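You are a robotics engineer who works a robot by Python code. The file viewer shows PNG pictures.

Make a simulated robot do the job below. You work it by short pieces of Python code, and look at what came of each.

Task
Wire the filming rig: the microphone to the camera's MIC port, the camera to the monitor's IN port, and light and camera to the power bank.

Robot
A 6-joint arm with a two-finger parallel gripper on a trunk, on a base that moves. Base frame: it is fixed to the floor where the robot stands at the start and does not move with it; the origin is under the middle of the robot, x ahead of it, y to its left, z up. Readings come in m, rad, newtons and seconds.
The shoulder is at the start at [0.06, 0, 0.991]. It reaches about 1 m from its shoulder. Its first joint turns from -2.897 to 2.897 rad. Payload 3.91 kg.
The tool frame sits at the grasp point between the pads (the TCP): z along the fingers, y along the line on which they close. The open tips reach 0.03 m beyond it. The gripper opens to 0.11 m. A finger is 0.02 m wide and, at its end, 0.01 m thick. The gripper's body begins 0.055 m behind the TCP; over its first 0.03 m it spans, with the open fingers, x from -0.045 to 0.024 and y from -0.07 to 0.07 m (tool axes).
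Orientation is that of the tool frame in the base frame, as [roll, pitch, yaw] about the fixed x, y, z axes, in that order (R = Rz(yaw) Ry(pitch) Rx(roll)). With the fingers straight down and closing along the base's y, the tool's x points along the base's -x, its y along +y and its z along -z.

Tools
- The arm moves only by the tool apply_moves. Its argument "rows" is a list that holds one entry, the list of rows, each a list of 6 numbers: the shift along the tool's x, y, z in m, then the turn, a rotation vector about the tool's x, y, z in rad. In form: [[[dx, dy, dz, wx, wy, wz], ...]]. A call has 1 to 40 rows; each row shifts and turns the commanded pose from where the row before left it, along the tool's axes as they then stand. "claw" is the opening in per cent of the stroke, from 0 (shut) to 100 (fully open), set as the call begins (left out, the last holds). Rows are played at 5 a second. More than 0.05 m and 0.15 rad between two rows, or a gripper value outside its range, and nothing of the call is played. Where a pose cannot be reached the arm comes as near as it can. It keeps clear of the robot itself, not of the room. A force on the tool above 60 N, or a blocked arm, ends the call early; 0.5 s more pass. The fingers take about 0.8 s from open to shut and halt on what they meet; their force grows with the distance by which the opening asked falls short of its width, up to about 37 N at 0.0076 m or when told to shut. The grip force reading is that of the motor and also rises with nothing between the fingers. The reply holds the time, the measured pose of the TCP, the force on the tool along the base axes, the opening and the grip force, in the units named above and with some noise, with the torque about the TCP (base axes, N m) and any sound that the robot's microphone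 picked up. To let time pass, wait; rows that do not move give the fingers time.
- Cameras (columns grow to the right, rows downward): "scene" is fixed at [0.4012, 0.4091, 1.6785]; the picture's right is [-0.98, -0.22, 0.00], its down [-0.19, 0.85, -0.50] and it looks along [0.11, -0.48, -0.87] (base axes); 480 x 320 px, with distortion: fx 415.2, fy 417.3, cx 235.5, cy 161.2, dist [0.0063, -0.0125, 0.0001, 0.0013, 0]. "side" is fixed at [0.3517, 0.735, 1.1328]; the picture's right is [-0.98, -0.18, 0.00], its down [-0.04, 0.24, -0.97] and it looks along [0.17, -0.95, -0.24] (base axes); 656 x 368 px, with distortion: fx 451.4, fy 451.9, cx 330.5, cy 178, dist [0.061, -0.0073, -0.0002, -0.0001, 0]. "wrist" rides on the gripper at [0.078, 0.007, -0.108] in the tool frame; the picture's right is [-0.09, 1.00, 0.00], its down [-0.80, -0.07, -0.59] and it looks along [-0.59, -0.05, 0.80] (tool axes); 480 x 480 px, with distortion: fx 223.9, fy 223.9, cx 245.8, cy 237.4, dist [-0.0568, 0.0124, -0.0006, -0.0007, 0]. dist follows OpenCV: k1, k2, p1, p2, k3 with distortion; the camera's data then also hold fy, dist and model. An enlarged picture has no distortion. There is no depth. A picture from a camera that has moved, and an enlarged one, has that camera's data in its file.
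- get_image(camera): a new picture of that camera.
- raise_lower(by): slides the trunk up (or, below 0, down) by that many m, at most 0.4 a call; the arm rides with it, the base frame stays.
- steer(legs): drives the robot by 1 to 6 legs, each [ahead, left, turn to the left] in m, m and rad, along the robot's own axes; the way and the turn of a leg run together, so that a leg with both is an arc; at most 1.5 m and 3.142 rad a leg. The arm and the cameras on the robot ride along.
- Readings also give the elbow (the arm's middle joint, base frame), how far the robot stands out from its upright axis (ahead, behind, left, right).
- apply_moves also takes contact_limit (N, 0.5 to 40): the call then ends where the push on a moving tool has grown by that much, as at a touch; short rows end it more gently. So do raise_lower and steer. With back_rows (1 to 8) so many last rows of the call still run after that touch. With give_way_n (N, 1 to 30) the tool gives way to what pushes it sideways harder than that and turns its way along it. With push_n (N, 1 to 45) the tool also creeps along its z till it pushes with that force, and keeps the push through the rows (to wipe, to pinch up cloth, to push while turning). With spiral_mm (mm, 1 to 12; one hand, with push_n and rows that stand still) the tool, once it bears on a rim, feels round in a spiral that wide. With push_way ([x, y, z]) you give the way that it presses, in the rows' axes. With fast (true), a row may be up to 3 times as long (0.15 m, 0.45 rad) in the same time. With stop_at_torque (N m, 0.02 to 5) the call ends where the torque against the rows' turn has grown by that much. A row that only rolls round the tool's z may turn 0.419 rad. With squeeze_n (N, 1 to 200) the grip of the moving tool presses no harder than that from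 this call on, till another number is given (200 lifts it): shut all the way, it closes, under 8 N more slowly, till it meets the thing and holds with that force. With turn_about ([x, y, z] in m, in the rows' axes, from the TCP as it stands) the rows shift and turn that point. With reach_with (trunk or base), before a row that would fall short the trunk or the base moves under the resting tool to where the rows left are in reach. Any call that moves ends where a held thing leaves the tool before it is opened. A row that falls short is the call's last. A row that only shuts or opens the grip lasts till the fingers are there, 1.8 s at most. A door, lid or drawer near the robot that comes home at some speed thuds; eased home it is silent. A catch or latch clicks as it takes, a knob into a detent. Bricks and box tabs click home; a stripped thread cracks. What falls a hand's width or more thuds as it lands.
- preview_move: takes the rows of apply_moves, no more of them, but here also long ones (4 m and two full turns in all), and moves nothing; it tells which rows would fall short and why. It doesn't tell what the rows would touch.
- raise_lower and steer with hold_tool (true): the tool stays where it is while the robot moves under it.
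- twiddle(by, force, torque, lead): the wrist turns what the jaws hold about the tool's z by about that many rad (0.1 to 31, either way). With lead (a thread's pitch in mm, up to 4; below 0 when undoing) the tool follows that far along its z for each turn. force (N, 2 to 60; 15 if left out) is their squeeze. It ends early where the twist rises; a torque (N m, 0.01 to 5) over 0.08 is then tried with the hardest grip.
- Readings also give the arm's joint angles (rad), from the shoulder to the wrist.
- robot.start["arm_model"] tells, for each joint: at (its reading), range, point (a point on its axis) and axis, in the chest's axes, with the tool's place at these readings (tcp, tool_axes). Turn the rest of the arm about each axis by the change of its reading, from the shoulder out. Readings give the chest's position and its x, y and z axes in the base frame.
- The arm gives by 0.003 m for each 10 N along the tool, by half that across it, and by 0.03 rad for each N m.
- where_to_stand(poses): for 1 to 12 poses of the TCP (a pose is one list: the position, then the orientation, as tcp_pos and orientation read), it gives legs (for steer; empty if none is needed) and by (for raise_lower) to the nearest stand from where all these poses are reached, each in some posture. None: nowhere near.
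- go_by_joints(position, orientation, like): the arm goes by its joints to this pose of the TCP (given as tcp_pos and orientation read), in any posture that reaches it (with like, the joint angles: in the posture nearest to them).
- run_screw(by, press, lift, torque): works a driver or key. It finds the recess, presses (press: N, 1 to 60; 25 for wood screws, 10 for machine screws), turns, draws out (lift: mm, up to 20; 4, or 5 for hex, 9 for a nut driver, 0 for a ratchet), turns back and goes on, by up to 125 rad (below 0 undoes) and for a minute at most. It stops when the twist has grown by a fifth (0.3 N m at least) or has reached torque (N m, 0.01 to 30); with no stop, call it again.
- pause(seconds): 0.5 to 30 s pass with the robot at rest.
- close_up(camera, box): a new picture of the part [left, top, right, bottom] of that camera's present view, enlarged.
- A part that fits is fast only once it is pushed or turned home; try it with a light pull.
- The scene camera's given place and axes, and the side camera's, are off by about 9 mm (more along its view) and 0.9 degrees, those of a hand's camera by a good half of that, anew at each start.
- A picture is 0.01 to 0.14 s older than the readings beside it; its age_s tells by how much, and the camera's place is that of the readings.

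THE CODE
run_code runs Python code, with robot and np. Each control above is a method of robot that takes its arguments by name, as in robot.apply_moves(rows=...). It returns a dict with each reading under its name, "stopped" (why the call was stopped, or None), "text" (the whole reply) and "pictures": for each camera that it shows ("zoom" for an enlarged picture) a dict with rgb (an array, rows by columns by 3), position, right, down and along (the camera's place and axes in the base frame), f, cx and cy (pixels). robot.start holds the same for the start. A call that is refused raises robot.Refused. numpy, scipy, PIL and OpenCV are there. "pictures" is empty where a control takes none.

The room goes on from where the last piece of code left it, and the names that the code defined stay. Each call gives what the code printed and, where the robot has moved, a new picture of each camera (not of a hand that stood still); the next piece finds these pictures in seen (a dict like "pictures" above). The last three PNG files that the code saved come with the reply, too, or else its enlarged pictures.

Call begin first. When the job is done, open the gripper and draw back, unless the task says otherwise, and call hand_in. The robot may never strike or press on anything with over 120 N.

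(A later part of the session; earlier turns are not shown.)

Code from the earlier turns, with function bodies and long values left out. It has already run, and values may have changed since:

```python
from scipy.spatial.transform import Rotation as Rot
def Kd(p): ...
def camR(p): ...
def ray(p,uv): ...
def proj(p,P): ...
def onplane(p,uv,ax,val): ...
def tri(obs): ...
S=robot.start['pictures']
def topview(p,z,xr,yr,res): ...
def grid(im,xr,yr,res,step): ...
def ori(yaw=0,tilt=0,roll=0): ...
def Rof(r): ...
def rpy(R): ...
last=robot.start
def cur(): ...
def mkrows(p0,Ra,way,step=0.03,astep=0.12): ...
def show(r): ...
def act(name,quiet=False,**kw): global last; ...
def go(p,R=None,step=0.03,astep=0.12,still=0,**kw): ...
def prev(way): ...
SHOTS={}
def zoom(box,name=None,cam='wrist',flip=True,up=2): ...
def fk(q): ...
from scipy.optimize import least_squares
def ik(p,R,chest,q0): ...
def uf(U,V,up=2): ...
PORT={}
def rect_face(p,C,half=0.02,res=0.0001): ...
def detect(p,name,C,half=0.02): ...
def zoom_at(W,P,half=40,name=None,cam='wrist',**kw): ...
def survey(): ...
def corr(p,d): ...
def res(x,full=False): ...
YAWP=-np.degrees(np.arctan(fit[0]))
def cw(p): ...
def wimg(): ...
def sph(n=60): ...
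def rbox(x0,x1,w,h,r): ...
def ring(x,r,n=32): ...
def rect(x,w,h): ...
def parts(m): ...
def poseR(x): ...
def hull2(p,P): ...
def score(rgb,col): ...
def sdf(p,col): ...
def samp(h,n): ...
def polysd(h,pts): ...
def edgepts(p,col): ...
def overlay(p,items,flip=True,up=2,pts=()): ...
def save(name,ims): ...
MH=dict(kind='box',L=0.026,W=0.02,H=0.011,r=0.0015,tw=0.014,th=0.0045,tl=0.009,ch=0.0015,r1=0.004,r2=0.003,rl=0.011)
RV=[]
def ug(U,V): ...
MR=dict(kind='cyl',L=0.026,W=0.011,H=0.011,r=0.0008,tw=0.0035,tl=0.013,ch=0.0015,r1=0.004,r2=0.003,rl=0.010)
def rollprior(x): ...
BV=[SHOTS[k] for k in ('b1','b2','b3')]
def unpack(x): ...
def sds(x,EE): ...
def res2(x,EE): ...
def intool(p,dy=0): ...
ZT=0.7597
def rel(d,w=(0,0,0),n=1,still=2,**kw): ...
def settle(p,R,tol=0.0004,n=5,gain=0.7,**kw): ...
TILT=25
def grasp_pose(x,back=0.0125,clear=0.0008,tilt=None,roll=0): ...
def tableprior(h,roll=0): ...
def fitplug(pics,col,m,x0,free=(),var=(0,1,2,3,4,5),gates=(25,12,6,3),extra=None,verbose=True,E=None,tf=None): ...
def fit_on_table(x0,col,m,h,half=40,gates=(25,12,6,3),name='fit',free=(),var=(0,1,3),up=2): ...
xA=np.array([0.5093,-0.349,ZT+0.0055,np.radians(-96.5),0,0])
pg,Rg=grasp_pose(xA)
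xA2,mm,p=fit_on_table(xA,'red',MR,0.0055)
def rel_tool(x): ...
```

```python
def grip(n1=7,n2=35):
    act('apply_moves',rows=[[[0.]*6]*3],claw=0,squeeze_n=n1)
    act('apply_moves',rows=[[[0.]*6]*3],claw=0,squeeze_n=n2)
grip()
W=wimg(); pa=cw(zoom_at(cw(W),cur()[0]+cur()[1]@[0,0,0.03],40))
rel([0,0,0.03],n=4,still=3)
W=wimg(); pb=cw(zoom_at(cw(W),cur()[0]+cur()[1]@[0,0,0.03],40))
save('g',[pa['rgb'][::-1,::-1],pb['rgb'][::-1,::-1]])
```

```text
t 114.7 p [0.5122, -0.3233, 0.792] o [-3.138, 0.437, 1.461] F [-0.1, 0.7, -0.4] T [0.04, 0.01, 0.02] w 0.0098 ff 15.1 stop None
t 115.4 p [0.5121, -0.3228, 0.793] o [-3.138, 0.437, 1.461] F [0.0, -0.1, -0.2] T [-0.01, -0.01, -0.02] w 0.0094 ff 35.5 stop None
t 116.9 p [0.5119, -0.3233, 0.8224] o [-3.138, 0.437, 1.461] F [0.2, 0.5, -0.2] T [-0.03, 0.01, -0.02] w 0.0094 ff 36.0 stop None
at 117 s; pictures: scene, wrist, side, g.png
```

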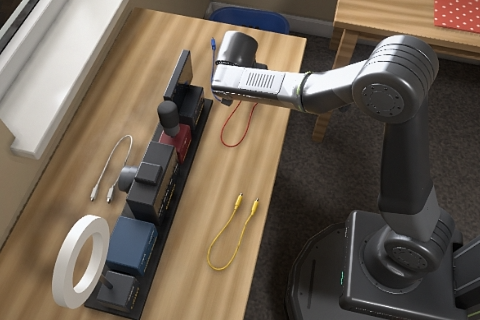

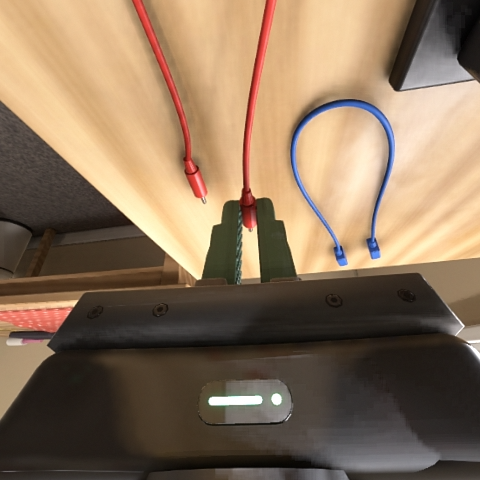

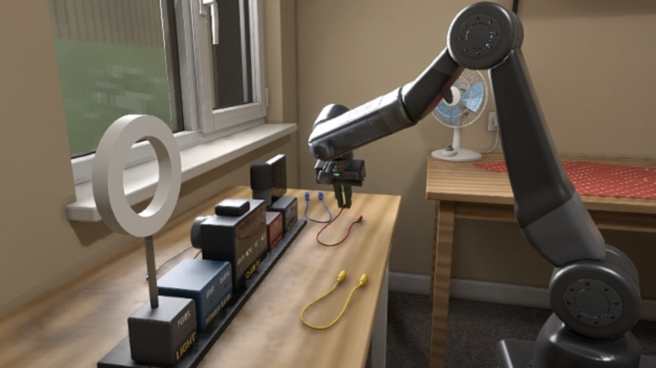

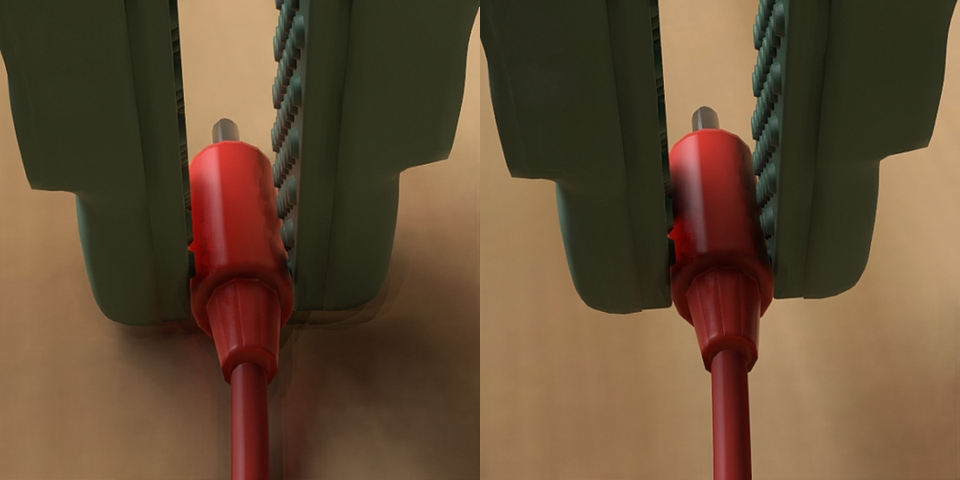

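```python
DIN=np.array([np.cos(np.radians(YAWP)),np.sin(np.radians(YAWP)),0])
go([0.53,-0.27,0.85],ori(-50,25),step=0.015,astep=0.1)
go([0.545,-0.17,0.85],ori(YAWP,25),step=0.015,astep=0.1,still=2); print(last['joint angles'])
```

```text
t 119.1 p [0.5306, -0.2711, 0.8515] o [-3.139, 0.433, 2.274] F [0.5, -0.1, -0.8] T [0.01, -0.01, 0.0] w 0.0094 ff 34.6 stop None
t 121.4 p [0.5464, -0.1676, 0.8497] o [-3.141, 0.442, 3.109] F [1.0, 0.3, 0.4] T [0.03, 0.0, 0.03] w 0.0094 ff 35.1 stop None
[0.243, 0.365, 0.0, 1.552, 0.126, 0.796, -0.279]
at 121 s; pictures: scene, wrist, side
```

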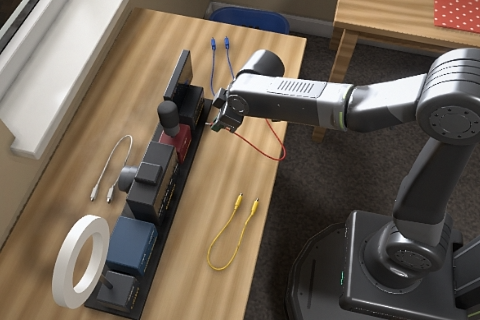

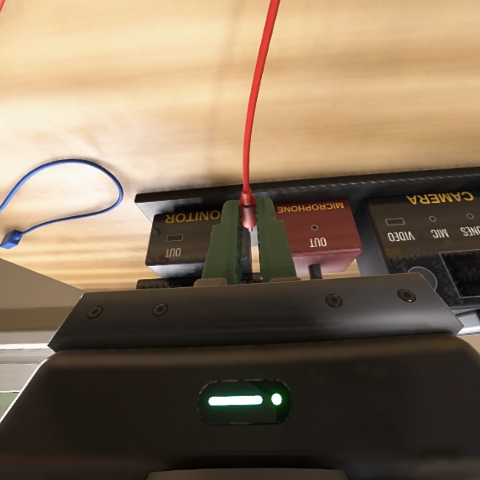

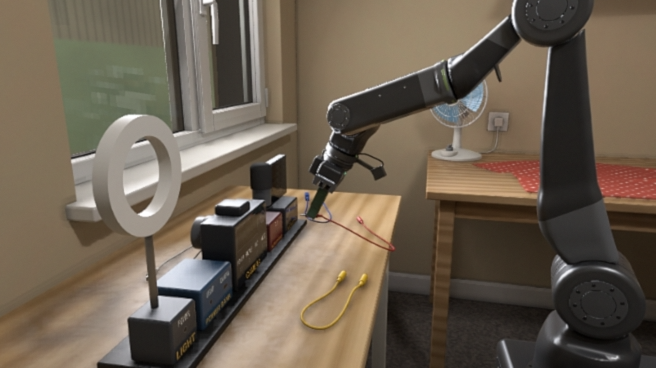

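```python
PF=np.array([-0.0115,0,0.0355])
RI=ori(YAWP,25)
def tcp_for(port,gap,R=None,pf=None):
    R=RI if R is None else R; pf=PF if pf is None else pf
    return PORT[port]-gap*DIN-R@pf
go([0.56,-0.09,0.84],RI,step=0.012)
go(tcp_for('mic',0.030),RI,step=0.012,still=3)
Sd=robot.get_image(camera='side')['pictures']['side']
p=zoom_at(Sd,PORT['mic']-[0.02,0,0],31,'sd',cam='side')
```

```text
t 123.8 p [0.5592, -0.0917, 0.8396] o [3.141, 0.441, 3.118] F [0.0, -0.5, -0.2] T [0.04, -0.02, -0.01] w 0.0094 ff 35.4 stop None
t 126.7 p [0.5668, 0.0051, 0.8315] o [-3.139, 0.432, 3.119] F [0.5, 0.4, -0.1] T [-0.01, 0.01, 0.0] w 0.0094 ff 35.8 stop None
at 127 s; pictures: scene, wrist, side, sd.png
```

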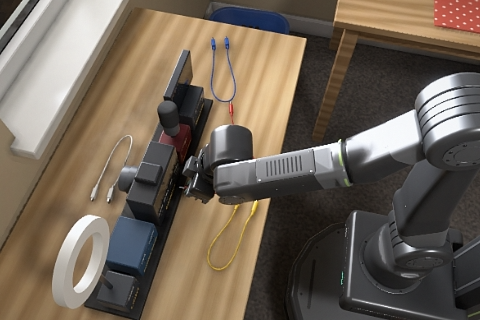

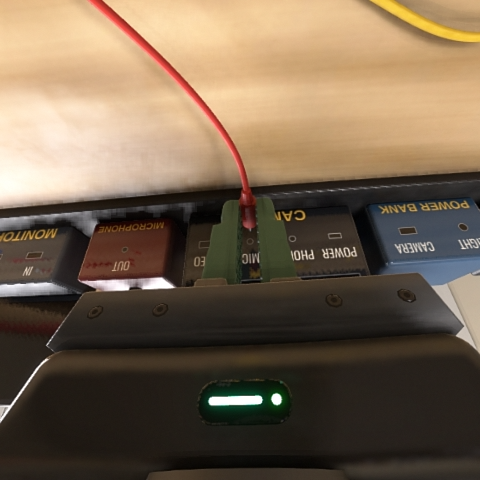

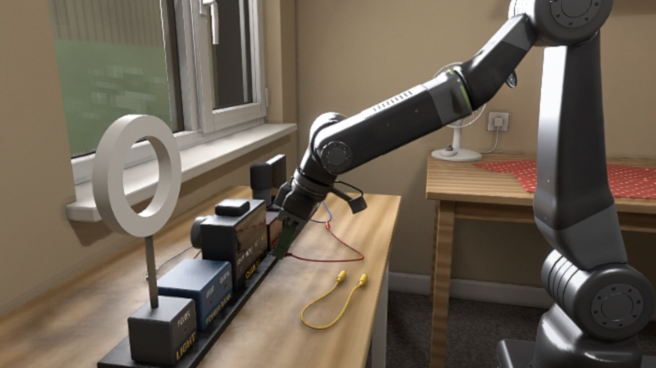

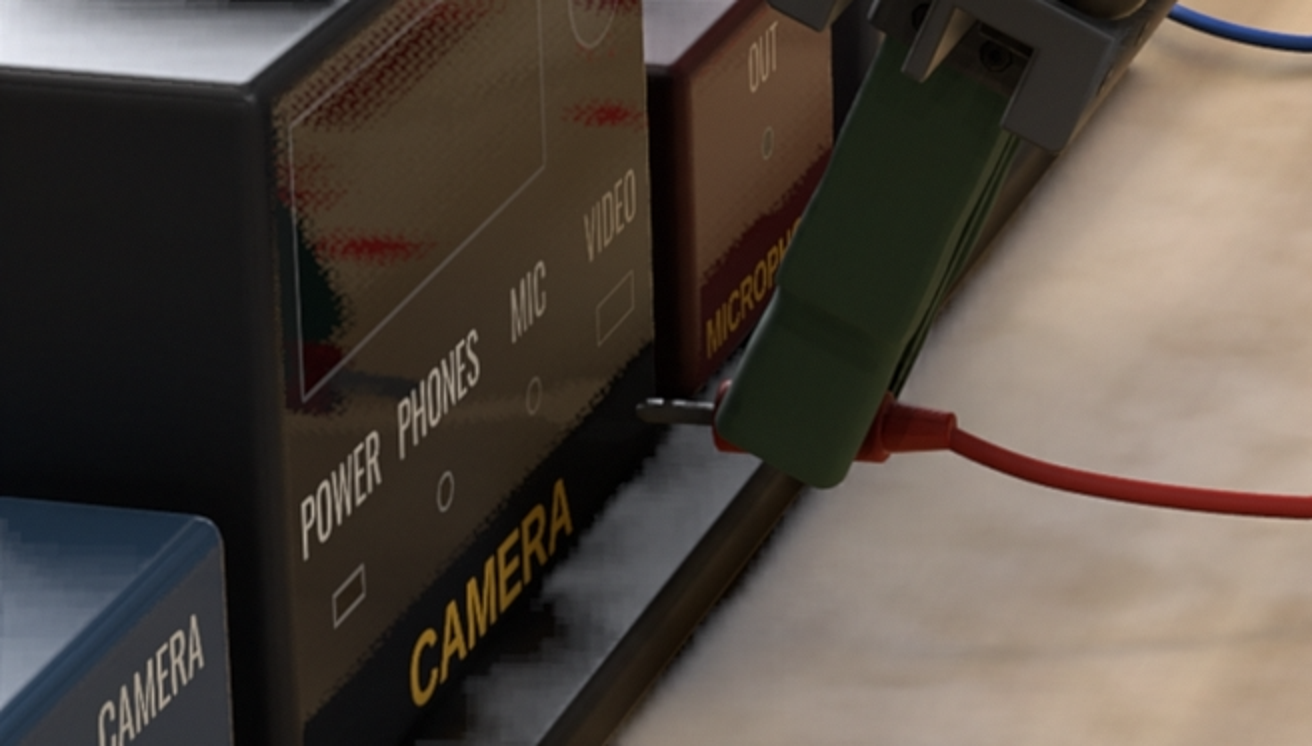

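```python
def us(U,V,up=2): return ((U+0.5)/up-0.5,(V+0.5)/up-0.5)
SOBS=[(SHOTS['sd'],us(*u),PORT[n]) for n,u in [('cpow',(349,596)),('phones',(445,492)),('mic',(534,396)),('video',(615,308)),('mout',(768,143))]]
p2=zoom_at(Sd,(PORT['light']+PORT['bcam'])/2,40,'sd2',cam='side')
p3=zoom_at(Sd,[0.63,-0.49,0.77],31,'sd3',cam='side')
```

```text
at 127 s; pictures: sd2.png, sd3.png
```

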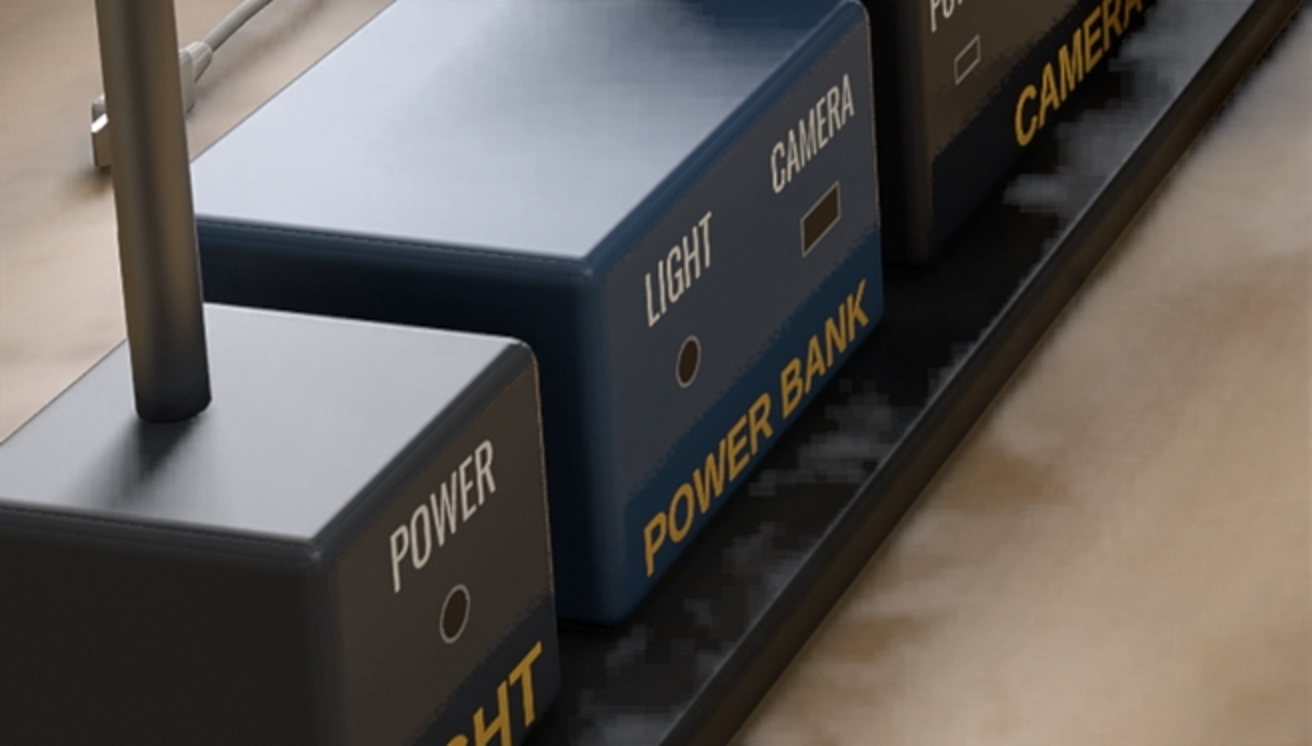

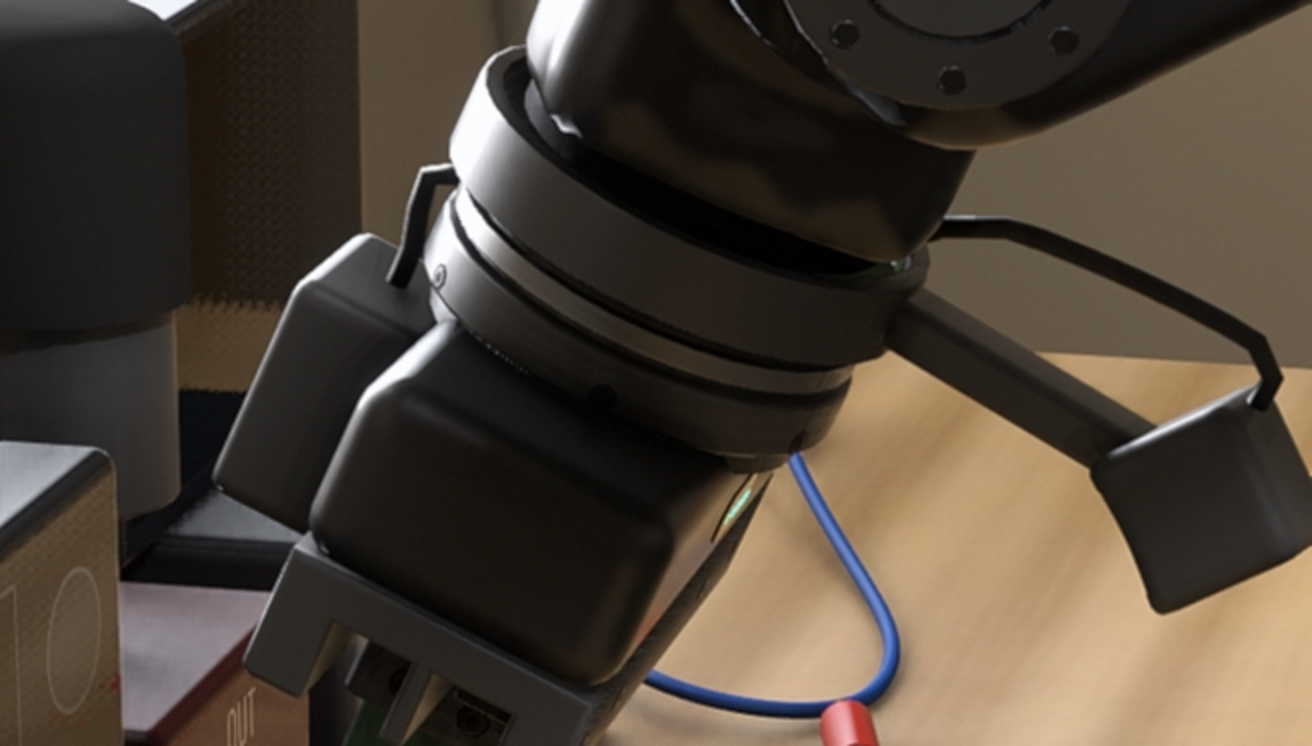

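```python
SOBS+=[(SHOTS['sd2'],us(*u),PORT[n]) for n,u in [('cpow',(967,60)),('bcam',(820,219)),('blight',(688,361)),('light',(455,614))]]
LOW=[(S['side'],(307,196),[0.6438,-0.485,0.770]),(S['side'],(321,196),[0.606,-0.4985,0.770]),(S['side'],(344,216),[0.511,-0.335,0.765]),(S['side'],(359,218),[0.471,-0.331,0.765])]
def f(d): return np.r_[np.concatenate([(proj(corr(p,d),P)[0]-uv)/0.6 for p,uv,P in SOBS]),np.concatenate([(proj(corr(p,d),P)[0]-uv)/1.0 for p,uv,P in LOW]),d[:3]/0.009,d[3:]/0.015]
so=least_squares(f,np.zeros(6),x_scale=0.001); DS=so.x; print(DS,so.fun.round(1))
def cs(p): return corr(p,DS)
def localize(W,near,skip=(),maxn=5):
    ob=[]
    for n in sorted(PORT,key=lambda n:np.linalg.norm(PORT[n]-near)):
        if n in skip or len(ob)>=maxn: continue
        P=PORT[n]; u,v=proj(cw(W),P)[0]
        if not(15<u<465 and 15<v<280): continue
        p=cw(zoom_at(cw(W),P)); d,im=detect(p,n,P,0.014)
        if d: ob.append((n,p,d[0]))
    def f(d): return np.r_[np.concatenate([(proj(corr(p,d),PORT[n])[0]-uv)/0.6 for n,p,uv in ob]+[[]]),d[:3]/0.0008,d[3:]/0.002]
    so=least_squares(f,np.zeros(6),x_scale=0.001,loss='soft_l1')
    print('loc',[o[0] for o in ob],(so.x*1000).round(1),'res',np.abs(so.fun[:-6]).max().round(1) if ob else None)
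    return so.x
def look(port,name='lk',skip=(),hw=40):
    global LW,LS,LD
    W=wimg(); LD=localize(W,PORT[port],skip)
    p0,Ra=cur(); c=p0+Ra@PF
    LW=corr(cw(zoom_at(cw(W),c-0.004*DIN,hw)),LD)
    LS=cs(zoom_at(cs(Sd),c-0.008*DIN,31,cam='side'))
    return LW,LS
look('mic')
p0,Ra=cur(); x0_=np.r_[p0+Ra@PF,np.radians(YAWP),0,0]
def both(x,m,port,name='lk'):
    a=overlay(LW,[(x,m)],up=2,pts=[PORT[port]]); b=overlay(LS,[(x,m)],flip=False,up=2,pts=[PORT[port]])[:,250:1100]
    save(name,[a,b])
both(x0_,MR,'mic')
```

```text
[ 0.0014  0.0004  0.0033  0.0033 -0.0016  0.002 ] [-0.7 -0.  -0.2 -0.3 -0.6  0.1  0.1 -0.1  0.3 -0.1 -0.   0.2  0.7 -0.1  0.6  0.5 -0.1 -0.3  0.1  0.1 -0.1 -0.5  0.8  1.   1.5  0.4  0.2  0.   0.4
  0.2 -0.1  0.1]
loc ['mic', 'phones', 'cpow', 'mout', 'bcam'] [-0.1  0.6 -1.  -0.5  1.4  0.6] res 0.5
at 127 s; pictures: lk.png
```

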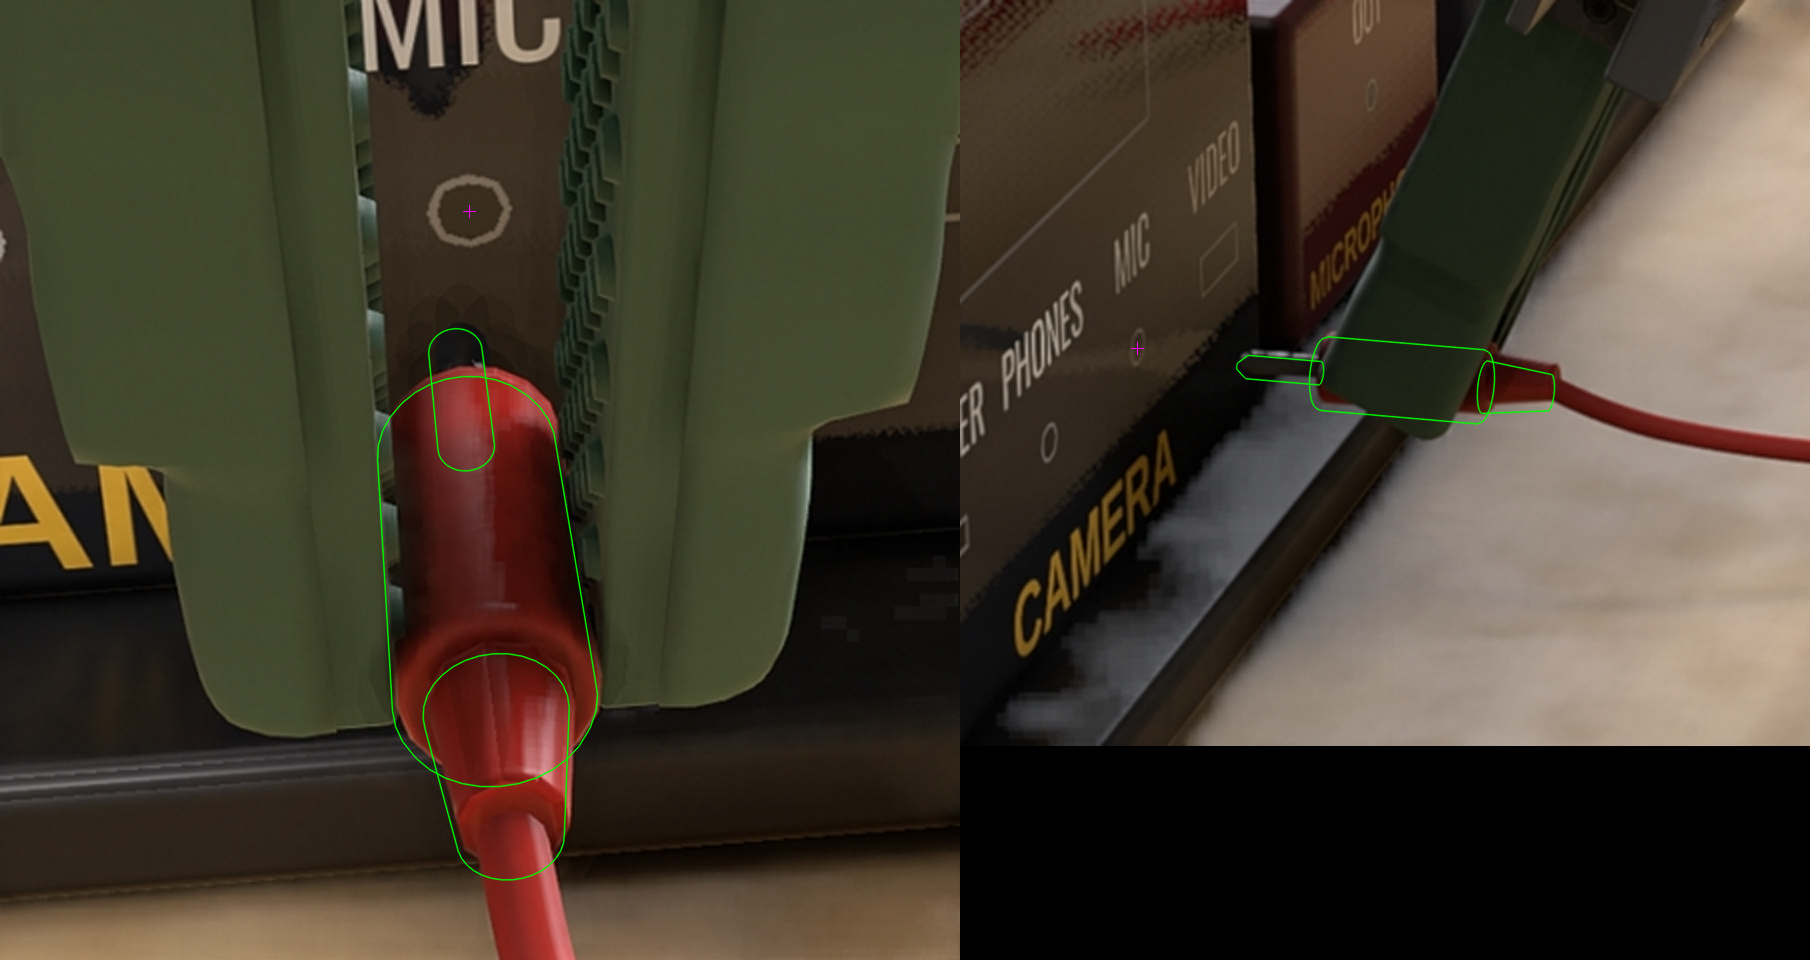

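```python
def T2(w,s_): return tri([(LW,uf(*w)),(LS,us(s_[0]-710,s_[1]))])
t=T2((457,338),(1241,361)); r_=T2((516,832),(1558,385)); print(t,r_)
def pose_from(tip,rear,m,roll=0):
    a=tip-rear; print('len',np.linalg.norm(a)); a=a/np.linalg.norm(a)
    return np.r_[tip-a*m['tl'],np.arctan2(a[1],a[0]),-np.arcsin(a[2]),roll]
def offs(x,port,m):
    R=poseR(x); tip=x[:3]+R[:,0]*m['tl']; e=tip-PORT[port]; lat=np.array([-DIN[1],DIN[0],0])
    print('tip gap %.1f lat %.2f z %.2f | yaw %.1f pitch(down) %.1f roll %.1f'%(-e@DIN*1e3,e@lat*1e3,e[2]*1e3,np.degrees(x[3])-YAWP,np.degrees(x[4]),np.degrees(x[5])))
MR['tl']=0.0135
x=pose_from(t[0],r_[0],MR); offs(x,'mic',MR)
def sethold(x):
    global PF,RP
    p0,Ra=cur(); PF=Ra.T@(x[:3]-p0); RP=Ra.T@poseR(x); print('PF',PF*1000,'axis',RP[:,0])
def held():
    p0,Ra=cur(); return np.r_[p0+Ra@PF,Rot.from_matrix(Ra@RP).as_euler('ZYX')]
sethold(x)
RI=ori(YAWP,25.5)
pt=tcp_for('mic',MR['tl']+0.003)
go(pt,RI,step=0.004,still=2); settle(pt,RI,tol=0.0005)
look('mic'); x=held(); offs(x,'mic',MR); both(x,MR,'mic')
```

```text
(array([0.6045, 0.0039, 0.8047]), array([0.0001, 0.0001])) (array([0.5548, 0.0052, 0.8054]), array([0.0002, 0.0002]))
len 0.04973130929468517
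tip gap 17.4 lat 1.85 z 0.00 | yaw -0.0 pitch(down) 0.8 roll 0.0
PF [-10.8611  -0.2319  34.3415] axis [-0.9022 -0.0021  0.4314]
t 128.0 p [0.5802, 0.0015, 0.8309] o [3.139, 0.444, 3.116] F [-0.6, 0.0, 0.2] T [-0.02, 0.0, 0.03] w 0.0094 ff 35.3 stop None
settled 4 err mm [0.1 0.5 0.4] deg [-0.13  0.12 -0.28]
loc ['phones', 'cpow', 'mout', 'bcam', 'mon_in'] [-0.1 -0.2 -0.9  0.3  0.3 -0.3] res 0.4
tip gap 3.0 lat 0.25 z 0.32 | yaw -0.4 pitch(down) 0.2 roll 0.0
at 133 s; pictures: scene, wrist, side, lk.png
```

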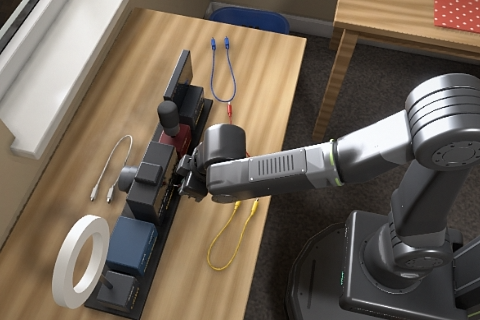

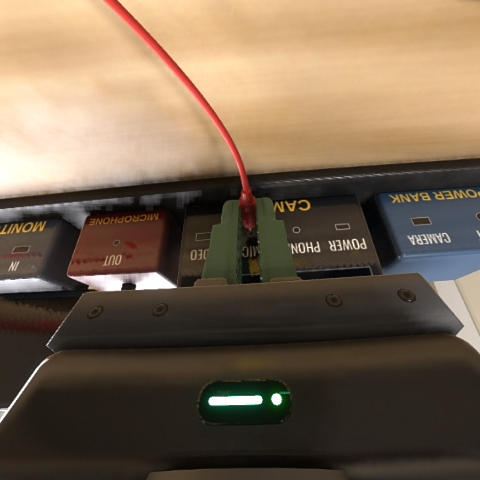

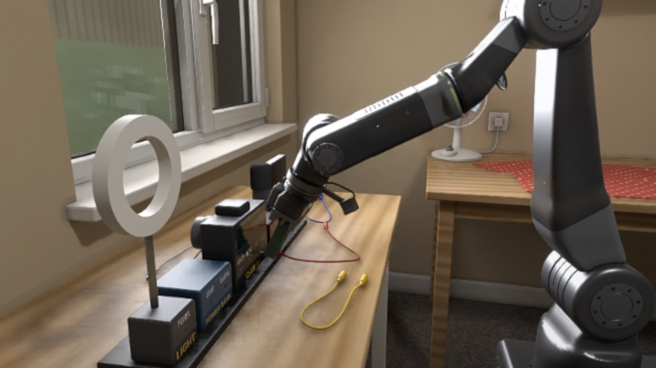

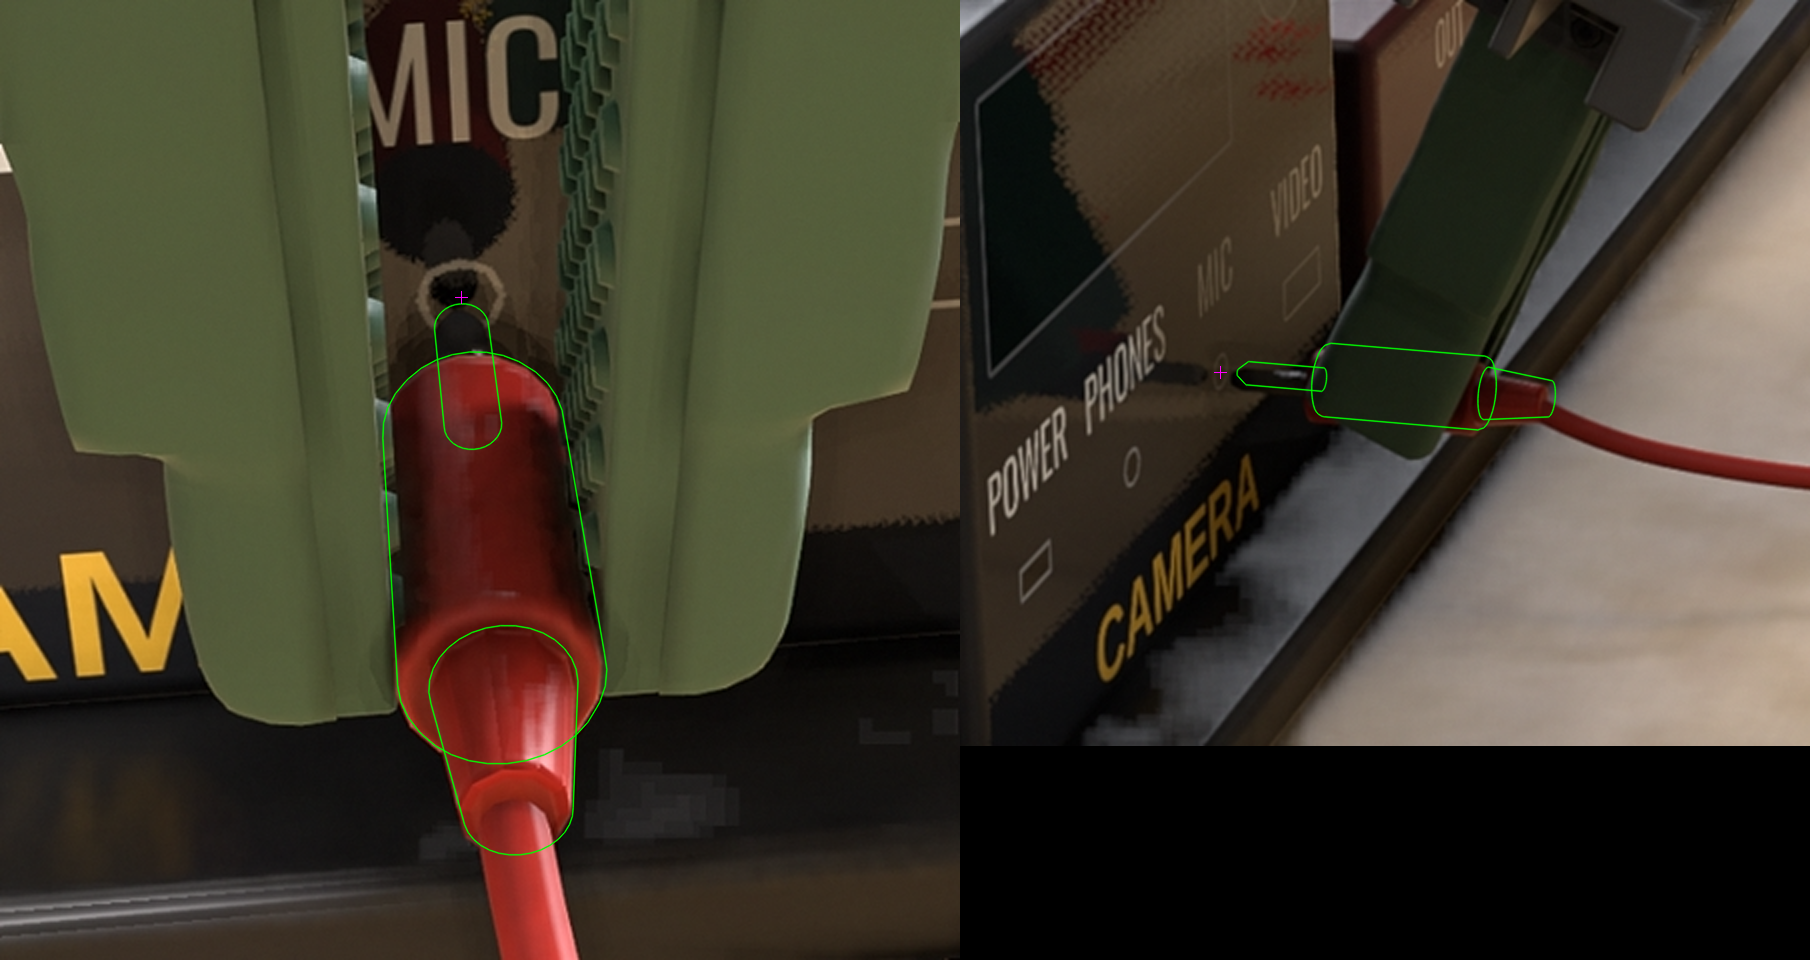

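```python
def push(dist,port,m,lim=8,step=0.001,d=(0,0,0)):
    n=int(np.ceil(abs(dist)/step))
    r=rel(DIN*dist+np.array(d),n=n,still=0,contact_limit=lim,quiet=True)
    snd=[l for l in r['text'].split('\n') if 'sound' in l or 'click' in l or 'heard' in l]
    r2=act('pause',seconds=0.5,quiet=True)
    snd+=[l for l in r2['text'].split('\n') if 'sound' in l or 'click' in l or 'heard' in l]
    print('stop:',(r['stopped'] or '')[:30],'F',r['ft_force'],'mean',r2['mean force'],'T',r2['ft_torque'],snd,end=' '); offs(held(),port,m)
    return r
for i in range(3):
    r=push(0.003,'mic',MR,lim=5)
    if r['stopped']: break
```

```text
stop:  F [0.2, -0.2, -0.3] mean [-0.51, -0.72, 0.47] T [-0.01, -0.03, 0.01] [] tip gap -0.2 lat -0.07 z -0.45 | yaw -0.4 pitch(down) 0.1 roll 0.0
stop:  F [-2.4, -1.5, 1.4] mean [-1.51, -1.09, 1.58] T [-0.01, -0.01, -0.06] [] tip gap -2.1 lat 0.08 z -0.15 | yaw -0.4 pitch(down) 0.1 roll 0.0
stop:  F [-2.9, -0.8, 4.0] mean [-3.48, -0.73, 2.04] T [-0.02, 0.02, -0.02] [] tip gap -4.0 lat -1.13 z -0.71 | yaw -0.3 pitch(down) 0.1 roll 0.0
at 137 s; pictures: scene, wrist, side
```

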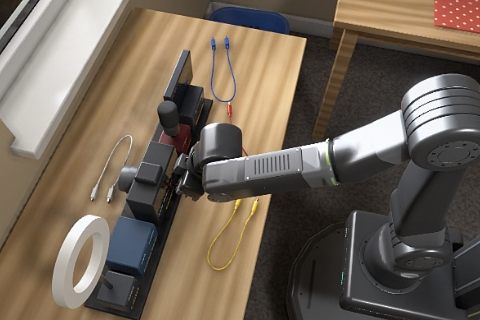

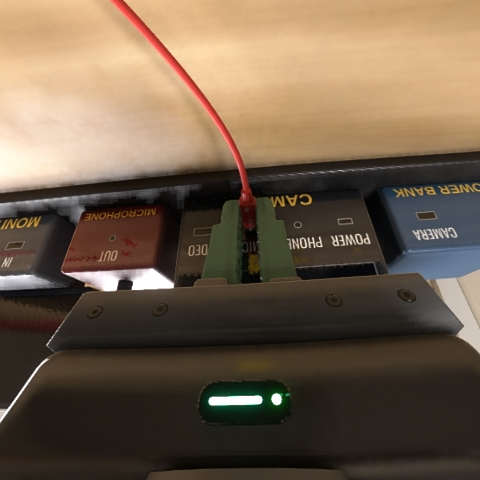

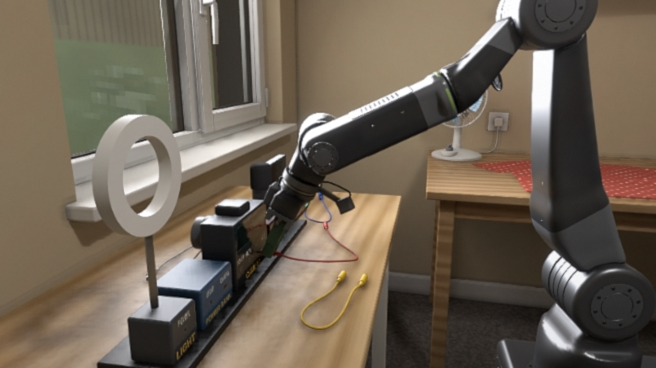

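```python
def sidelook(P,name='sl',items=(),half=31,crop=(250,1100)):
    p=cs(zoom_at(cs(Sd),P,half,cam='side')); im=overlay(p,items,flip=False,up=2)[:,crop[0]:crop[1]]
    if name: save(name,[im])
    return im
a=sidelook(PORT['mic']-0.015*DIN,None)
r=push(0.003,'mic',MR,lim=6,d=(0,0,0.0005))
r=push(0.003,'mic',MR,lim=6)
b=sidelook(PORT['mic']-0.015*DIN,None); save('sl',[a,b])
```

```text
stop:  F [-4.8, 0.1, 0.7] mean [-4.2, -0.87, 1.61] T [-0.04, 0.07, -0.02] [] tip gap -6.3 lat -1.87 z 0.72 | yaw -0.3 pitch(down) 0.2 roll 0.0
stop:  F [-9.7, -1.0, 0.7] mean [-8.72, -1.39, 0.6] T [-0.05, 0.2, -0.07] [] tip gap -8.6 lat -0.38 z -0.01 | yaw -0.5 pitch(down) 0.5 roll 0.1
at 140 s; pictures: scene, wrist, side, sl.png
```

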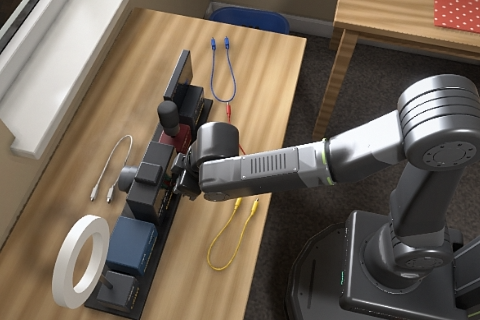

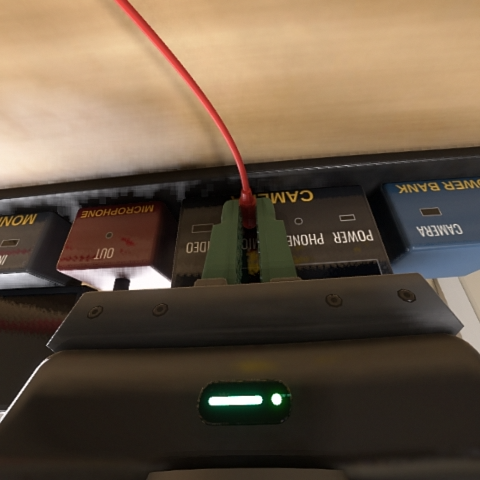

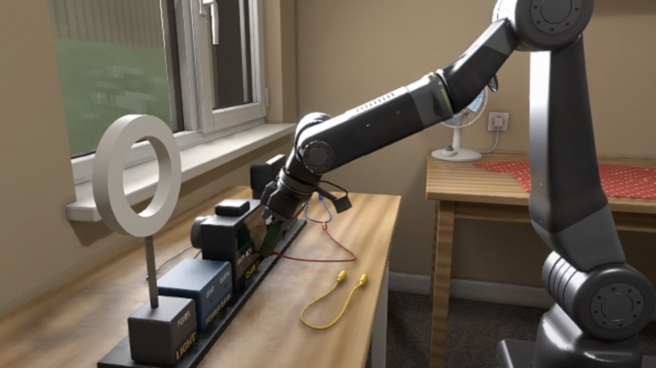

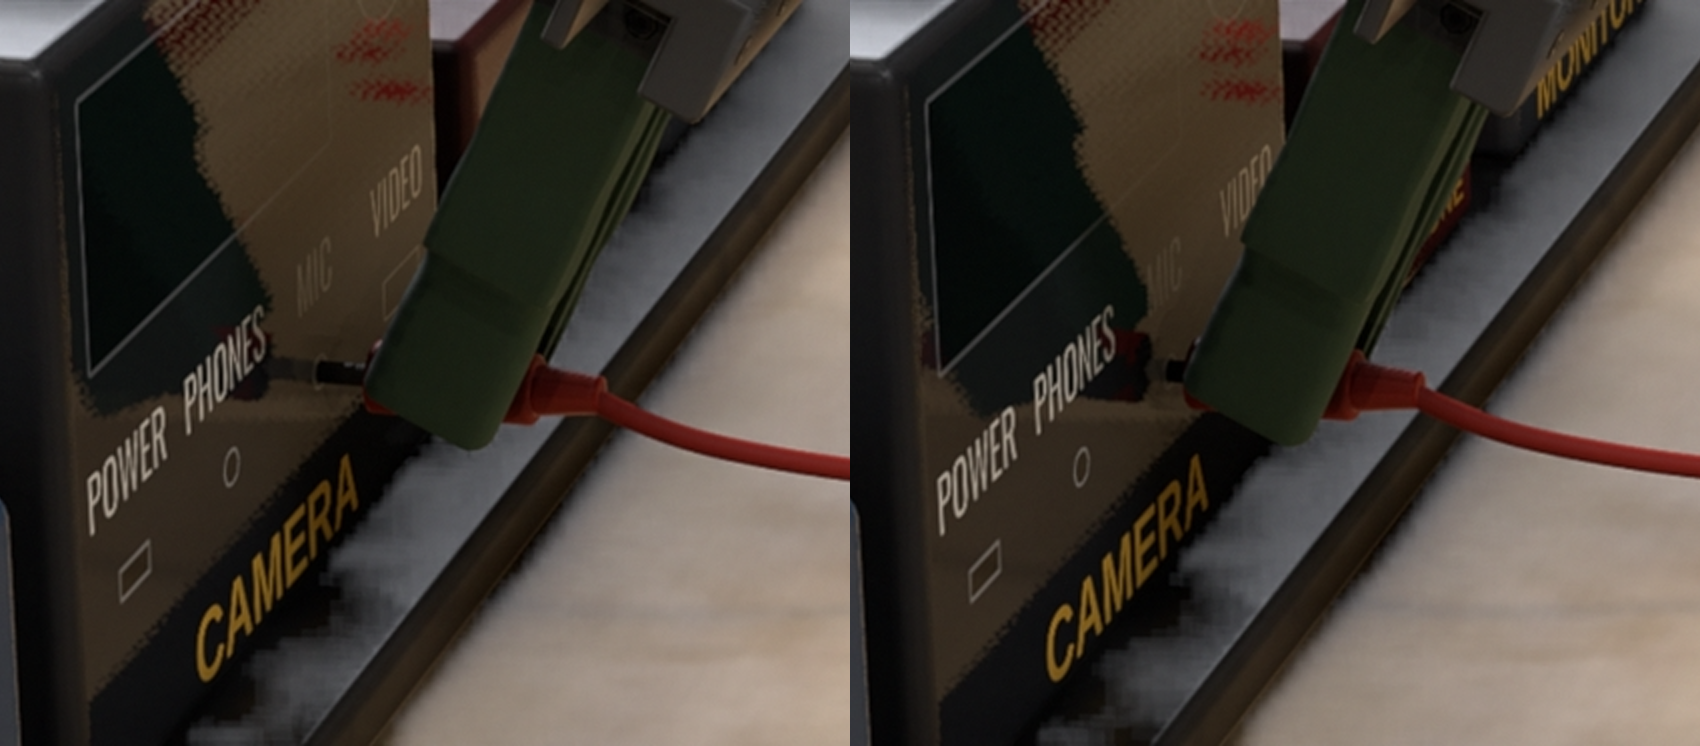

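```python
r=push(0.003,'mic',MR,lim=8)
a=sidelook(PORT['mic']-0.015*DIN,None)
r=push(0.002,'mic',MR,lim=8)
b=sidelook(PORT['mic']-0.015*DIN,None); save('sl',[a,b]); print(r['text'])
```

```text
stop:  F [-8.1, -0.4, 1.2] mean [-8.21, 0.45, 2.07] T [0.03, 0.17, 0.01] ['heard: snap'] tip gap -12.6 lat -0.16 z 0.09 | yaw -0.4 pitch(down) 0.5 roll 0.1
stop:  F [-9.3, 0.5, 0.0] mean [-9.24, 0.55, -0.22] T [0.05, 0.24, 0.05] [] tip gap -12.5 lat 0.27 z 0.14 | yaw -0.3 pitch(down) 0.7 roll 0.1
clock: 142.4
tcp_pos: [0.5966, 0.0029, 0.8316]
orientation: [-3.141, 0.433, 3.113]
ft_force: [-9.3, 0.5, 0.0]
ft_torque: [-0.01, 0.22, 0.01]
width: 0.0094
finger_force: 35.7
joint angles: [-0.154, 0.433, 0.0, 1.559, -0.117, 0.726, 0.257]
elbow: [0.1907, 0.0206, 1.2011]
joints allow a turn about the tool's z of: [2.618, -3.142]
trunk travel left (down, up): [-0.207, 0.333]
robot x, y, heading: [0.0006, -0.0018, 0.001]
stands out: [0.619, 0.28, 0.28, 0.28]
chest position: [0.0003, -0.0009, 0.7922]
chest axes: [[1.0, 0.0, -0.0001], [0.0, 1.0, -0.0001], [0.0001, 0.0001, 1.0]]
at 143 s; pictures: scene, wrist, side, sl.png
```

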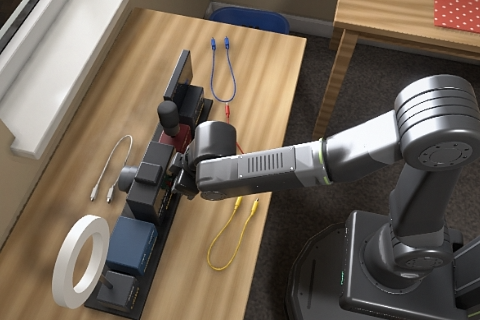

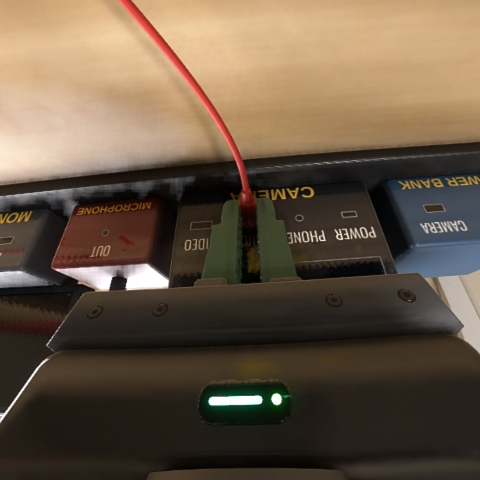

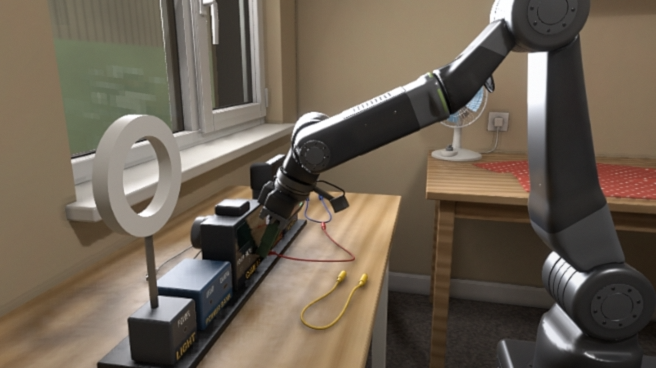

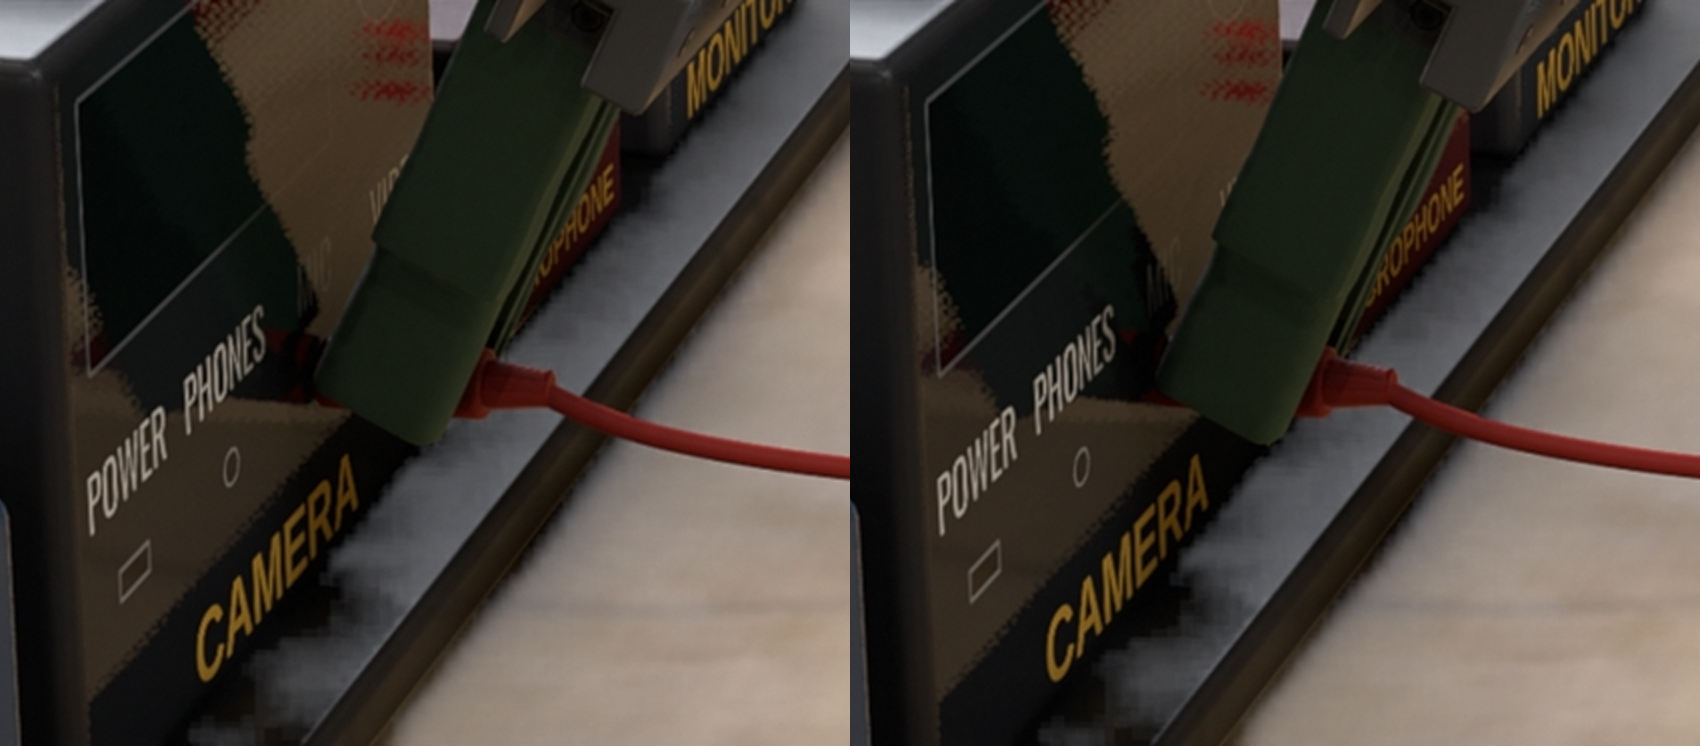

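```python
r=push(0.002,'mic',MR,lim=8)
def unload(port,m,target=0.0,n=5):
    for i in range(n):
        F=np.array(last['mean force']); f=F@DIN
        if abs(f-target)<1.0: break
        lat=F-f*DIN
        push(float(np.clip((f-target)*0.00022,-0.003,0.003)),port,m,lim=20,d=np.clip(lat*0.00012,-0.0005,0.0005))
unload('mic',MR,2.0)
```

```text
stop:  F [-13.1, -0.6, -0.2] mean [-14.76, -0.39, -0.36] T [-0.02, 0.32, 0.02] [] tip gap -12.5 lat 0.19 z 0.19 | yaw -0.5 pitch(down) 1.0 roll -0.0
stop:  F [-6.5, 1.1, -0.8] mean [-7.65, 1.06, -0.15] T [0.01, 0.15, 0.05] [] tip gap -12.5 lat 0.32 z 0.25 | yaw -0.3 pitch(down) 0.6 roll 0.2
stop:  F [-1.3, 0.1, -1.4] mean [-2.26, -0.76, -1.05] T [-0.01, 0.08, -0.01] [] tip gap -12.5 lat 0.23 z 0.20 | yaw -0.3 pitch(down) 0.3 roll 0.1
stop:  F [-2.3, -1.2, -1.3] mean [-2.63, -0.44, -1.13] T [0.0, 0.08, 0.0] [] tip gap -12.5 lat 0.23 z 0.20 | yaw -0.3 pitch(down) 0.3 roll 0.1
stop:  F [5.1, -2.1, 1.9] mean [3.06, -1.37, 0.82] T [-0.01, -0.11, -0.03] [] tip gap -12.6 lat 0.25 z 0.25 | yaw -0.4 pitch(down) -0.2 roll 0.1
stop:  F [3.3, 1.1, -0.2] mean [3.41, 0.24, -0.88] T [0.03, -0.07, -0.01] [] tip gap -12.5 lat 0.23 z 0.27 | yaw -0.3 pitch(down) -0.1 roll 0.1
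at 150 s; pictures: scene, wrist, side
```

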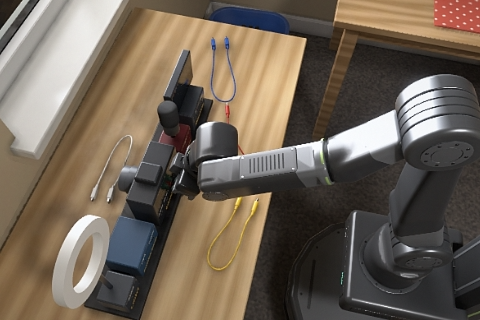

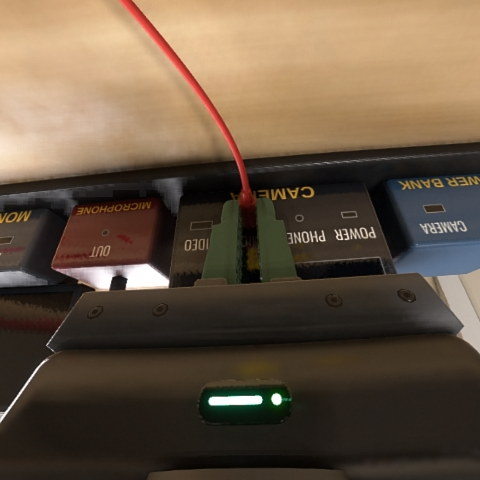

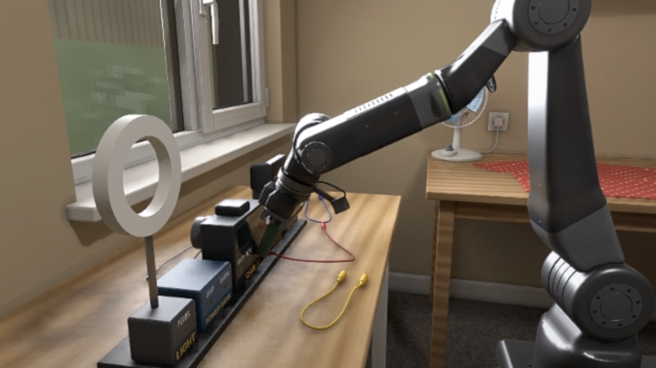

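```python
push(0.001,'mic',MR,lim=8)
def release(claw=25,up=0.05):
    act('apply_moves',rows=[[[0.]*6]*4],claw=claw)
    p0,Ra=cur()
    go(p0-up*Ra[:,2],Ra,step=0.008,still=2)
release()
xs_=np.r_[PORT['mic'],np.radians(YAWP),0,0]
a=sidelook(PORT['mic']-0.015*DIN,None); b=sidelook(PORT['mic']-0.015*DIN,None,[(xs_,MR)]); save('sl',[a,b])
```

```text
stop:  F [-2.6, 0.1, 0.0] mean [-2.12, 0.03, -0.86] T [-0.02, 0.07, 0.03] [] tip gap -12.5 lat 0.15 z 0.28 | yaw -0.4 pitch(down) 0.2 roll 0.0
t 152.3 p [0.5968, 0.0028, 0.8312] o [3.14, 0.449, 3.112] F [0.3, -0.5, 1.0] T [0.01, 0.02, -0.03] w 0.0275 ff 0.0 stop None
t 154.2 p [0.5754, 0.0033, 0.875] o [3.14, 0.451, 3.111] F [-0.2, -0.7, 0.2] T [-0.02, -0.02, -0.03] w 0.0275 ff 0.0 stop None
at 154 s; pictures: scene, wrist, side, sl.png
```

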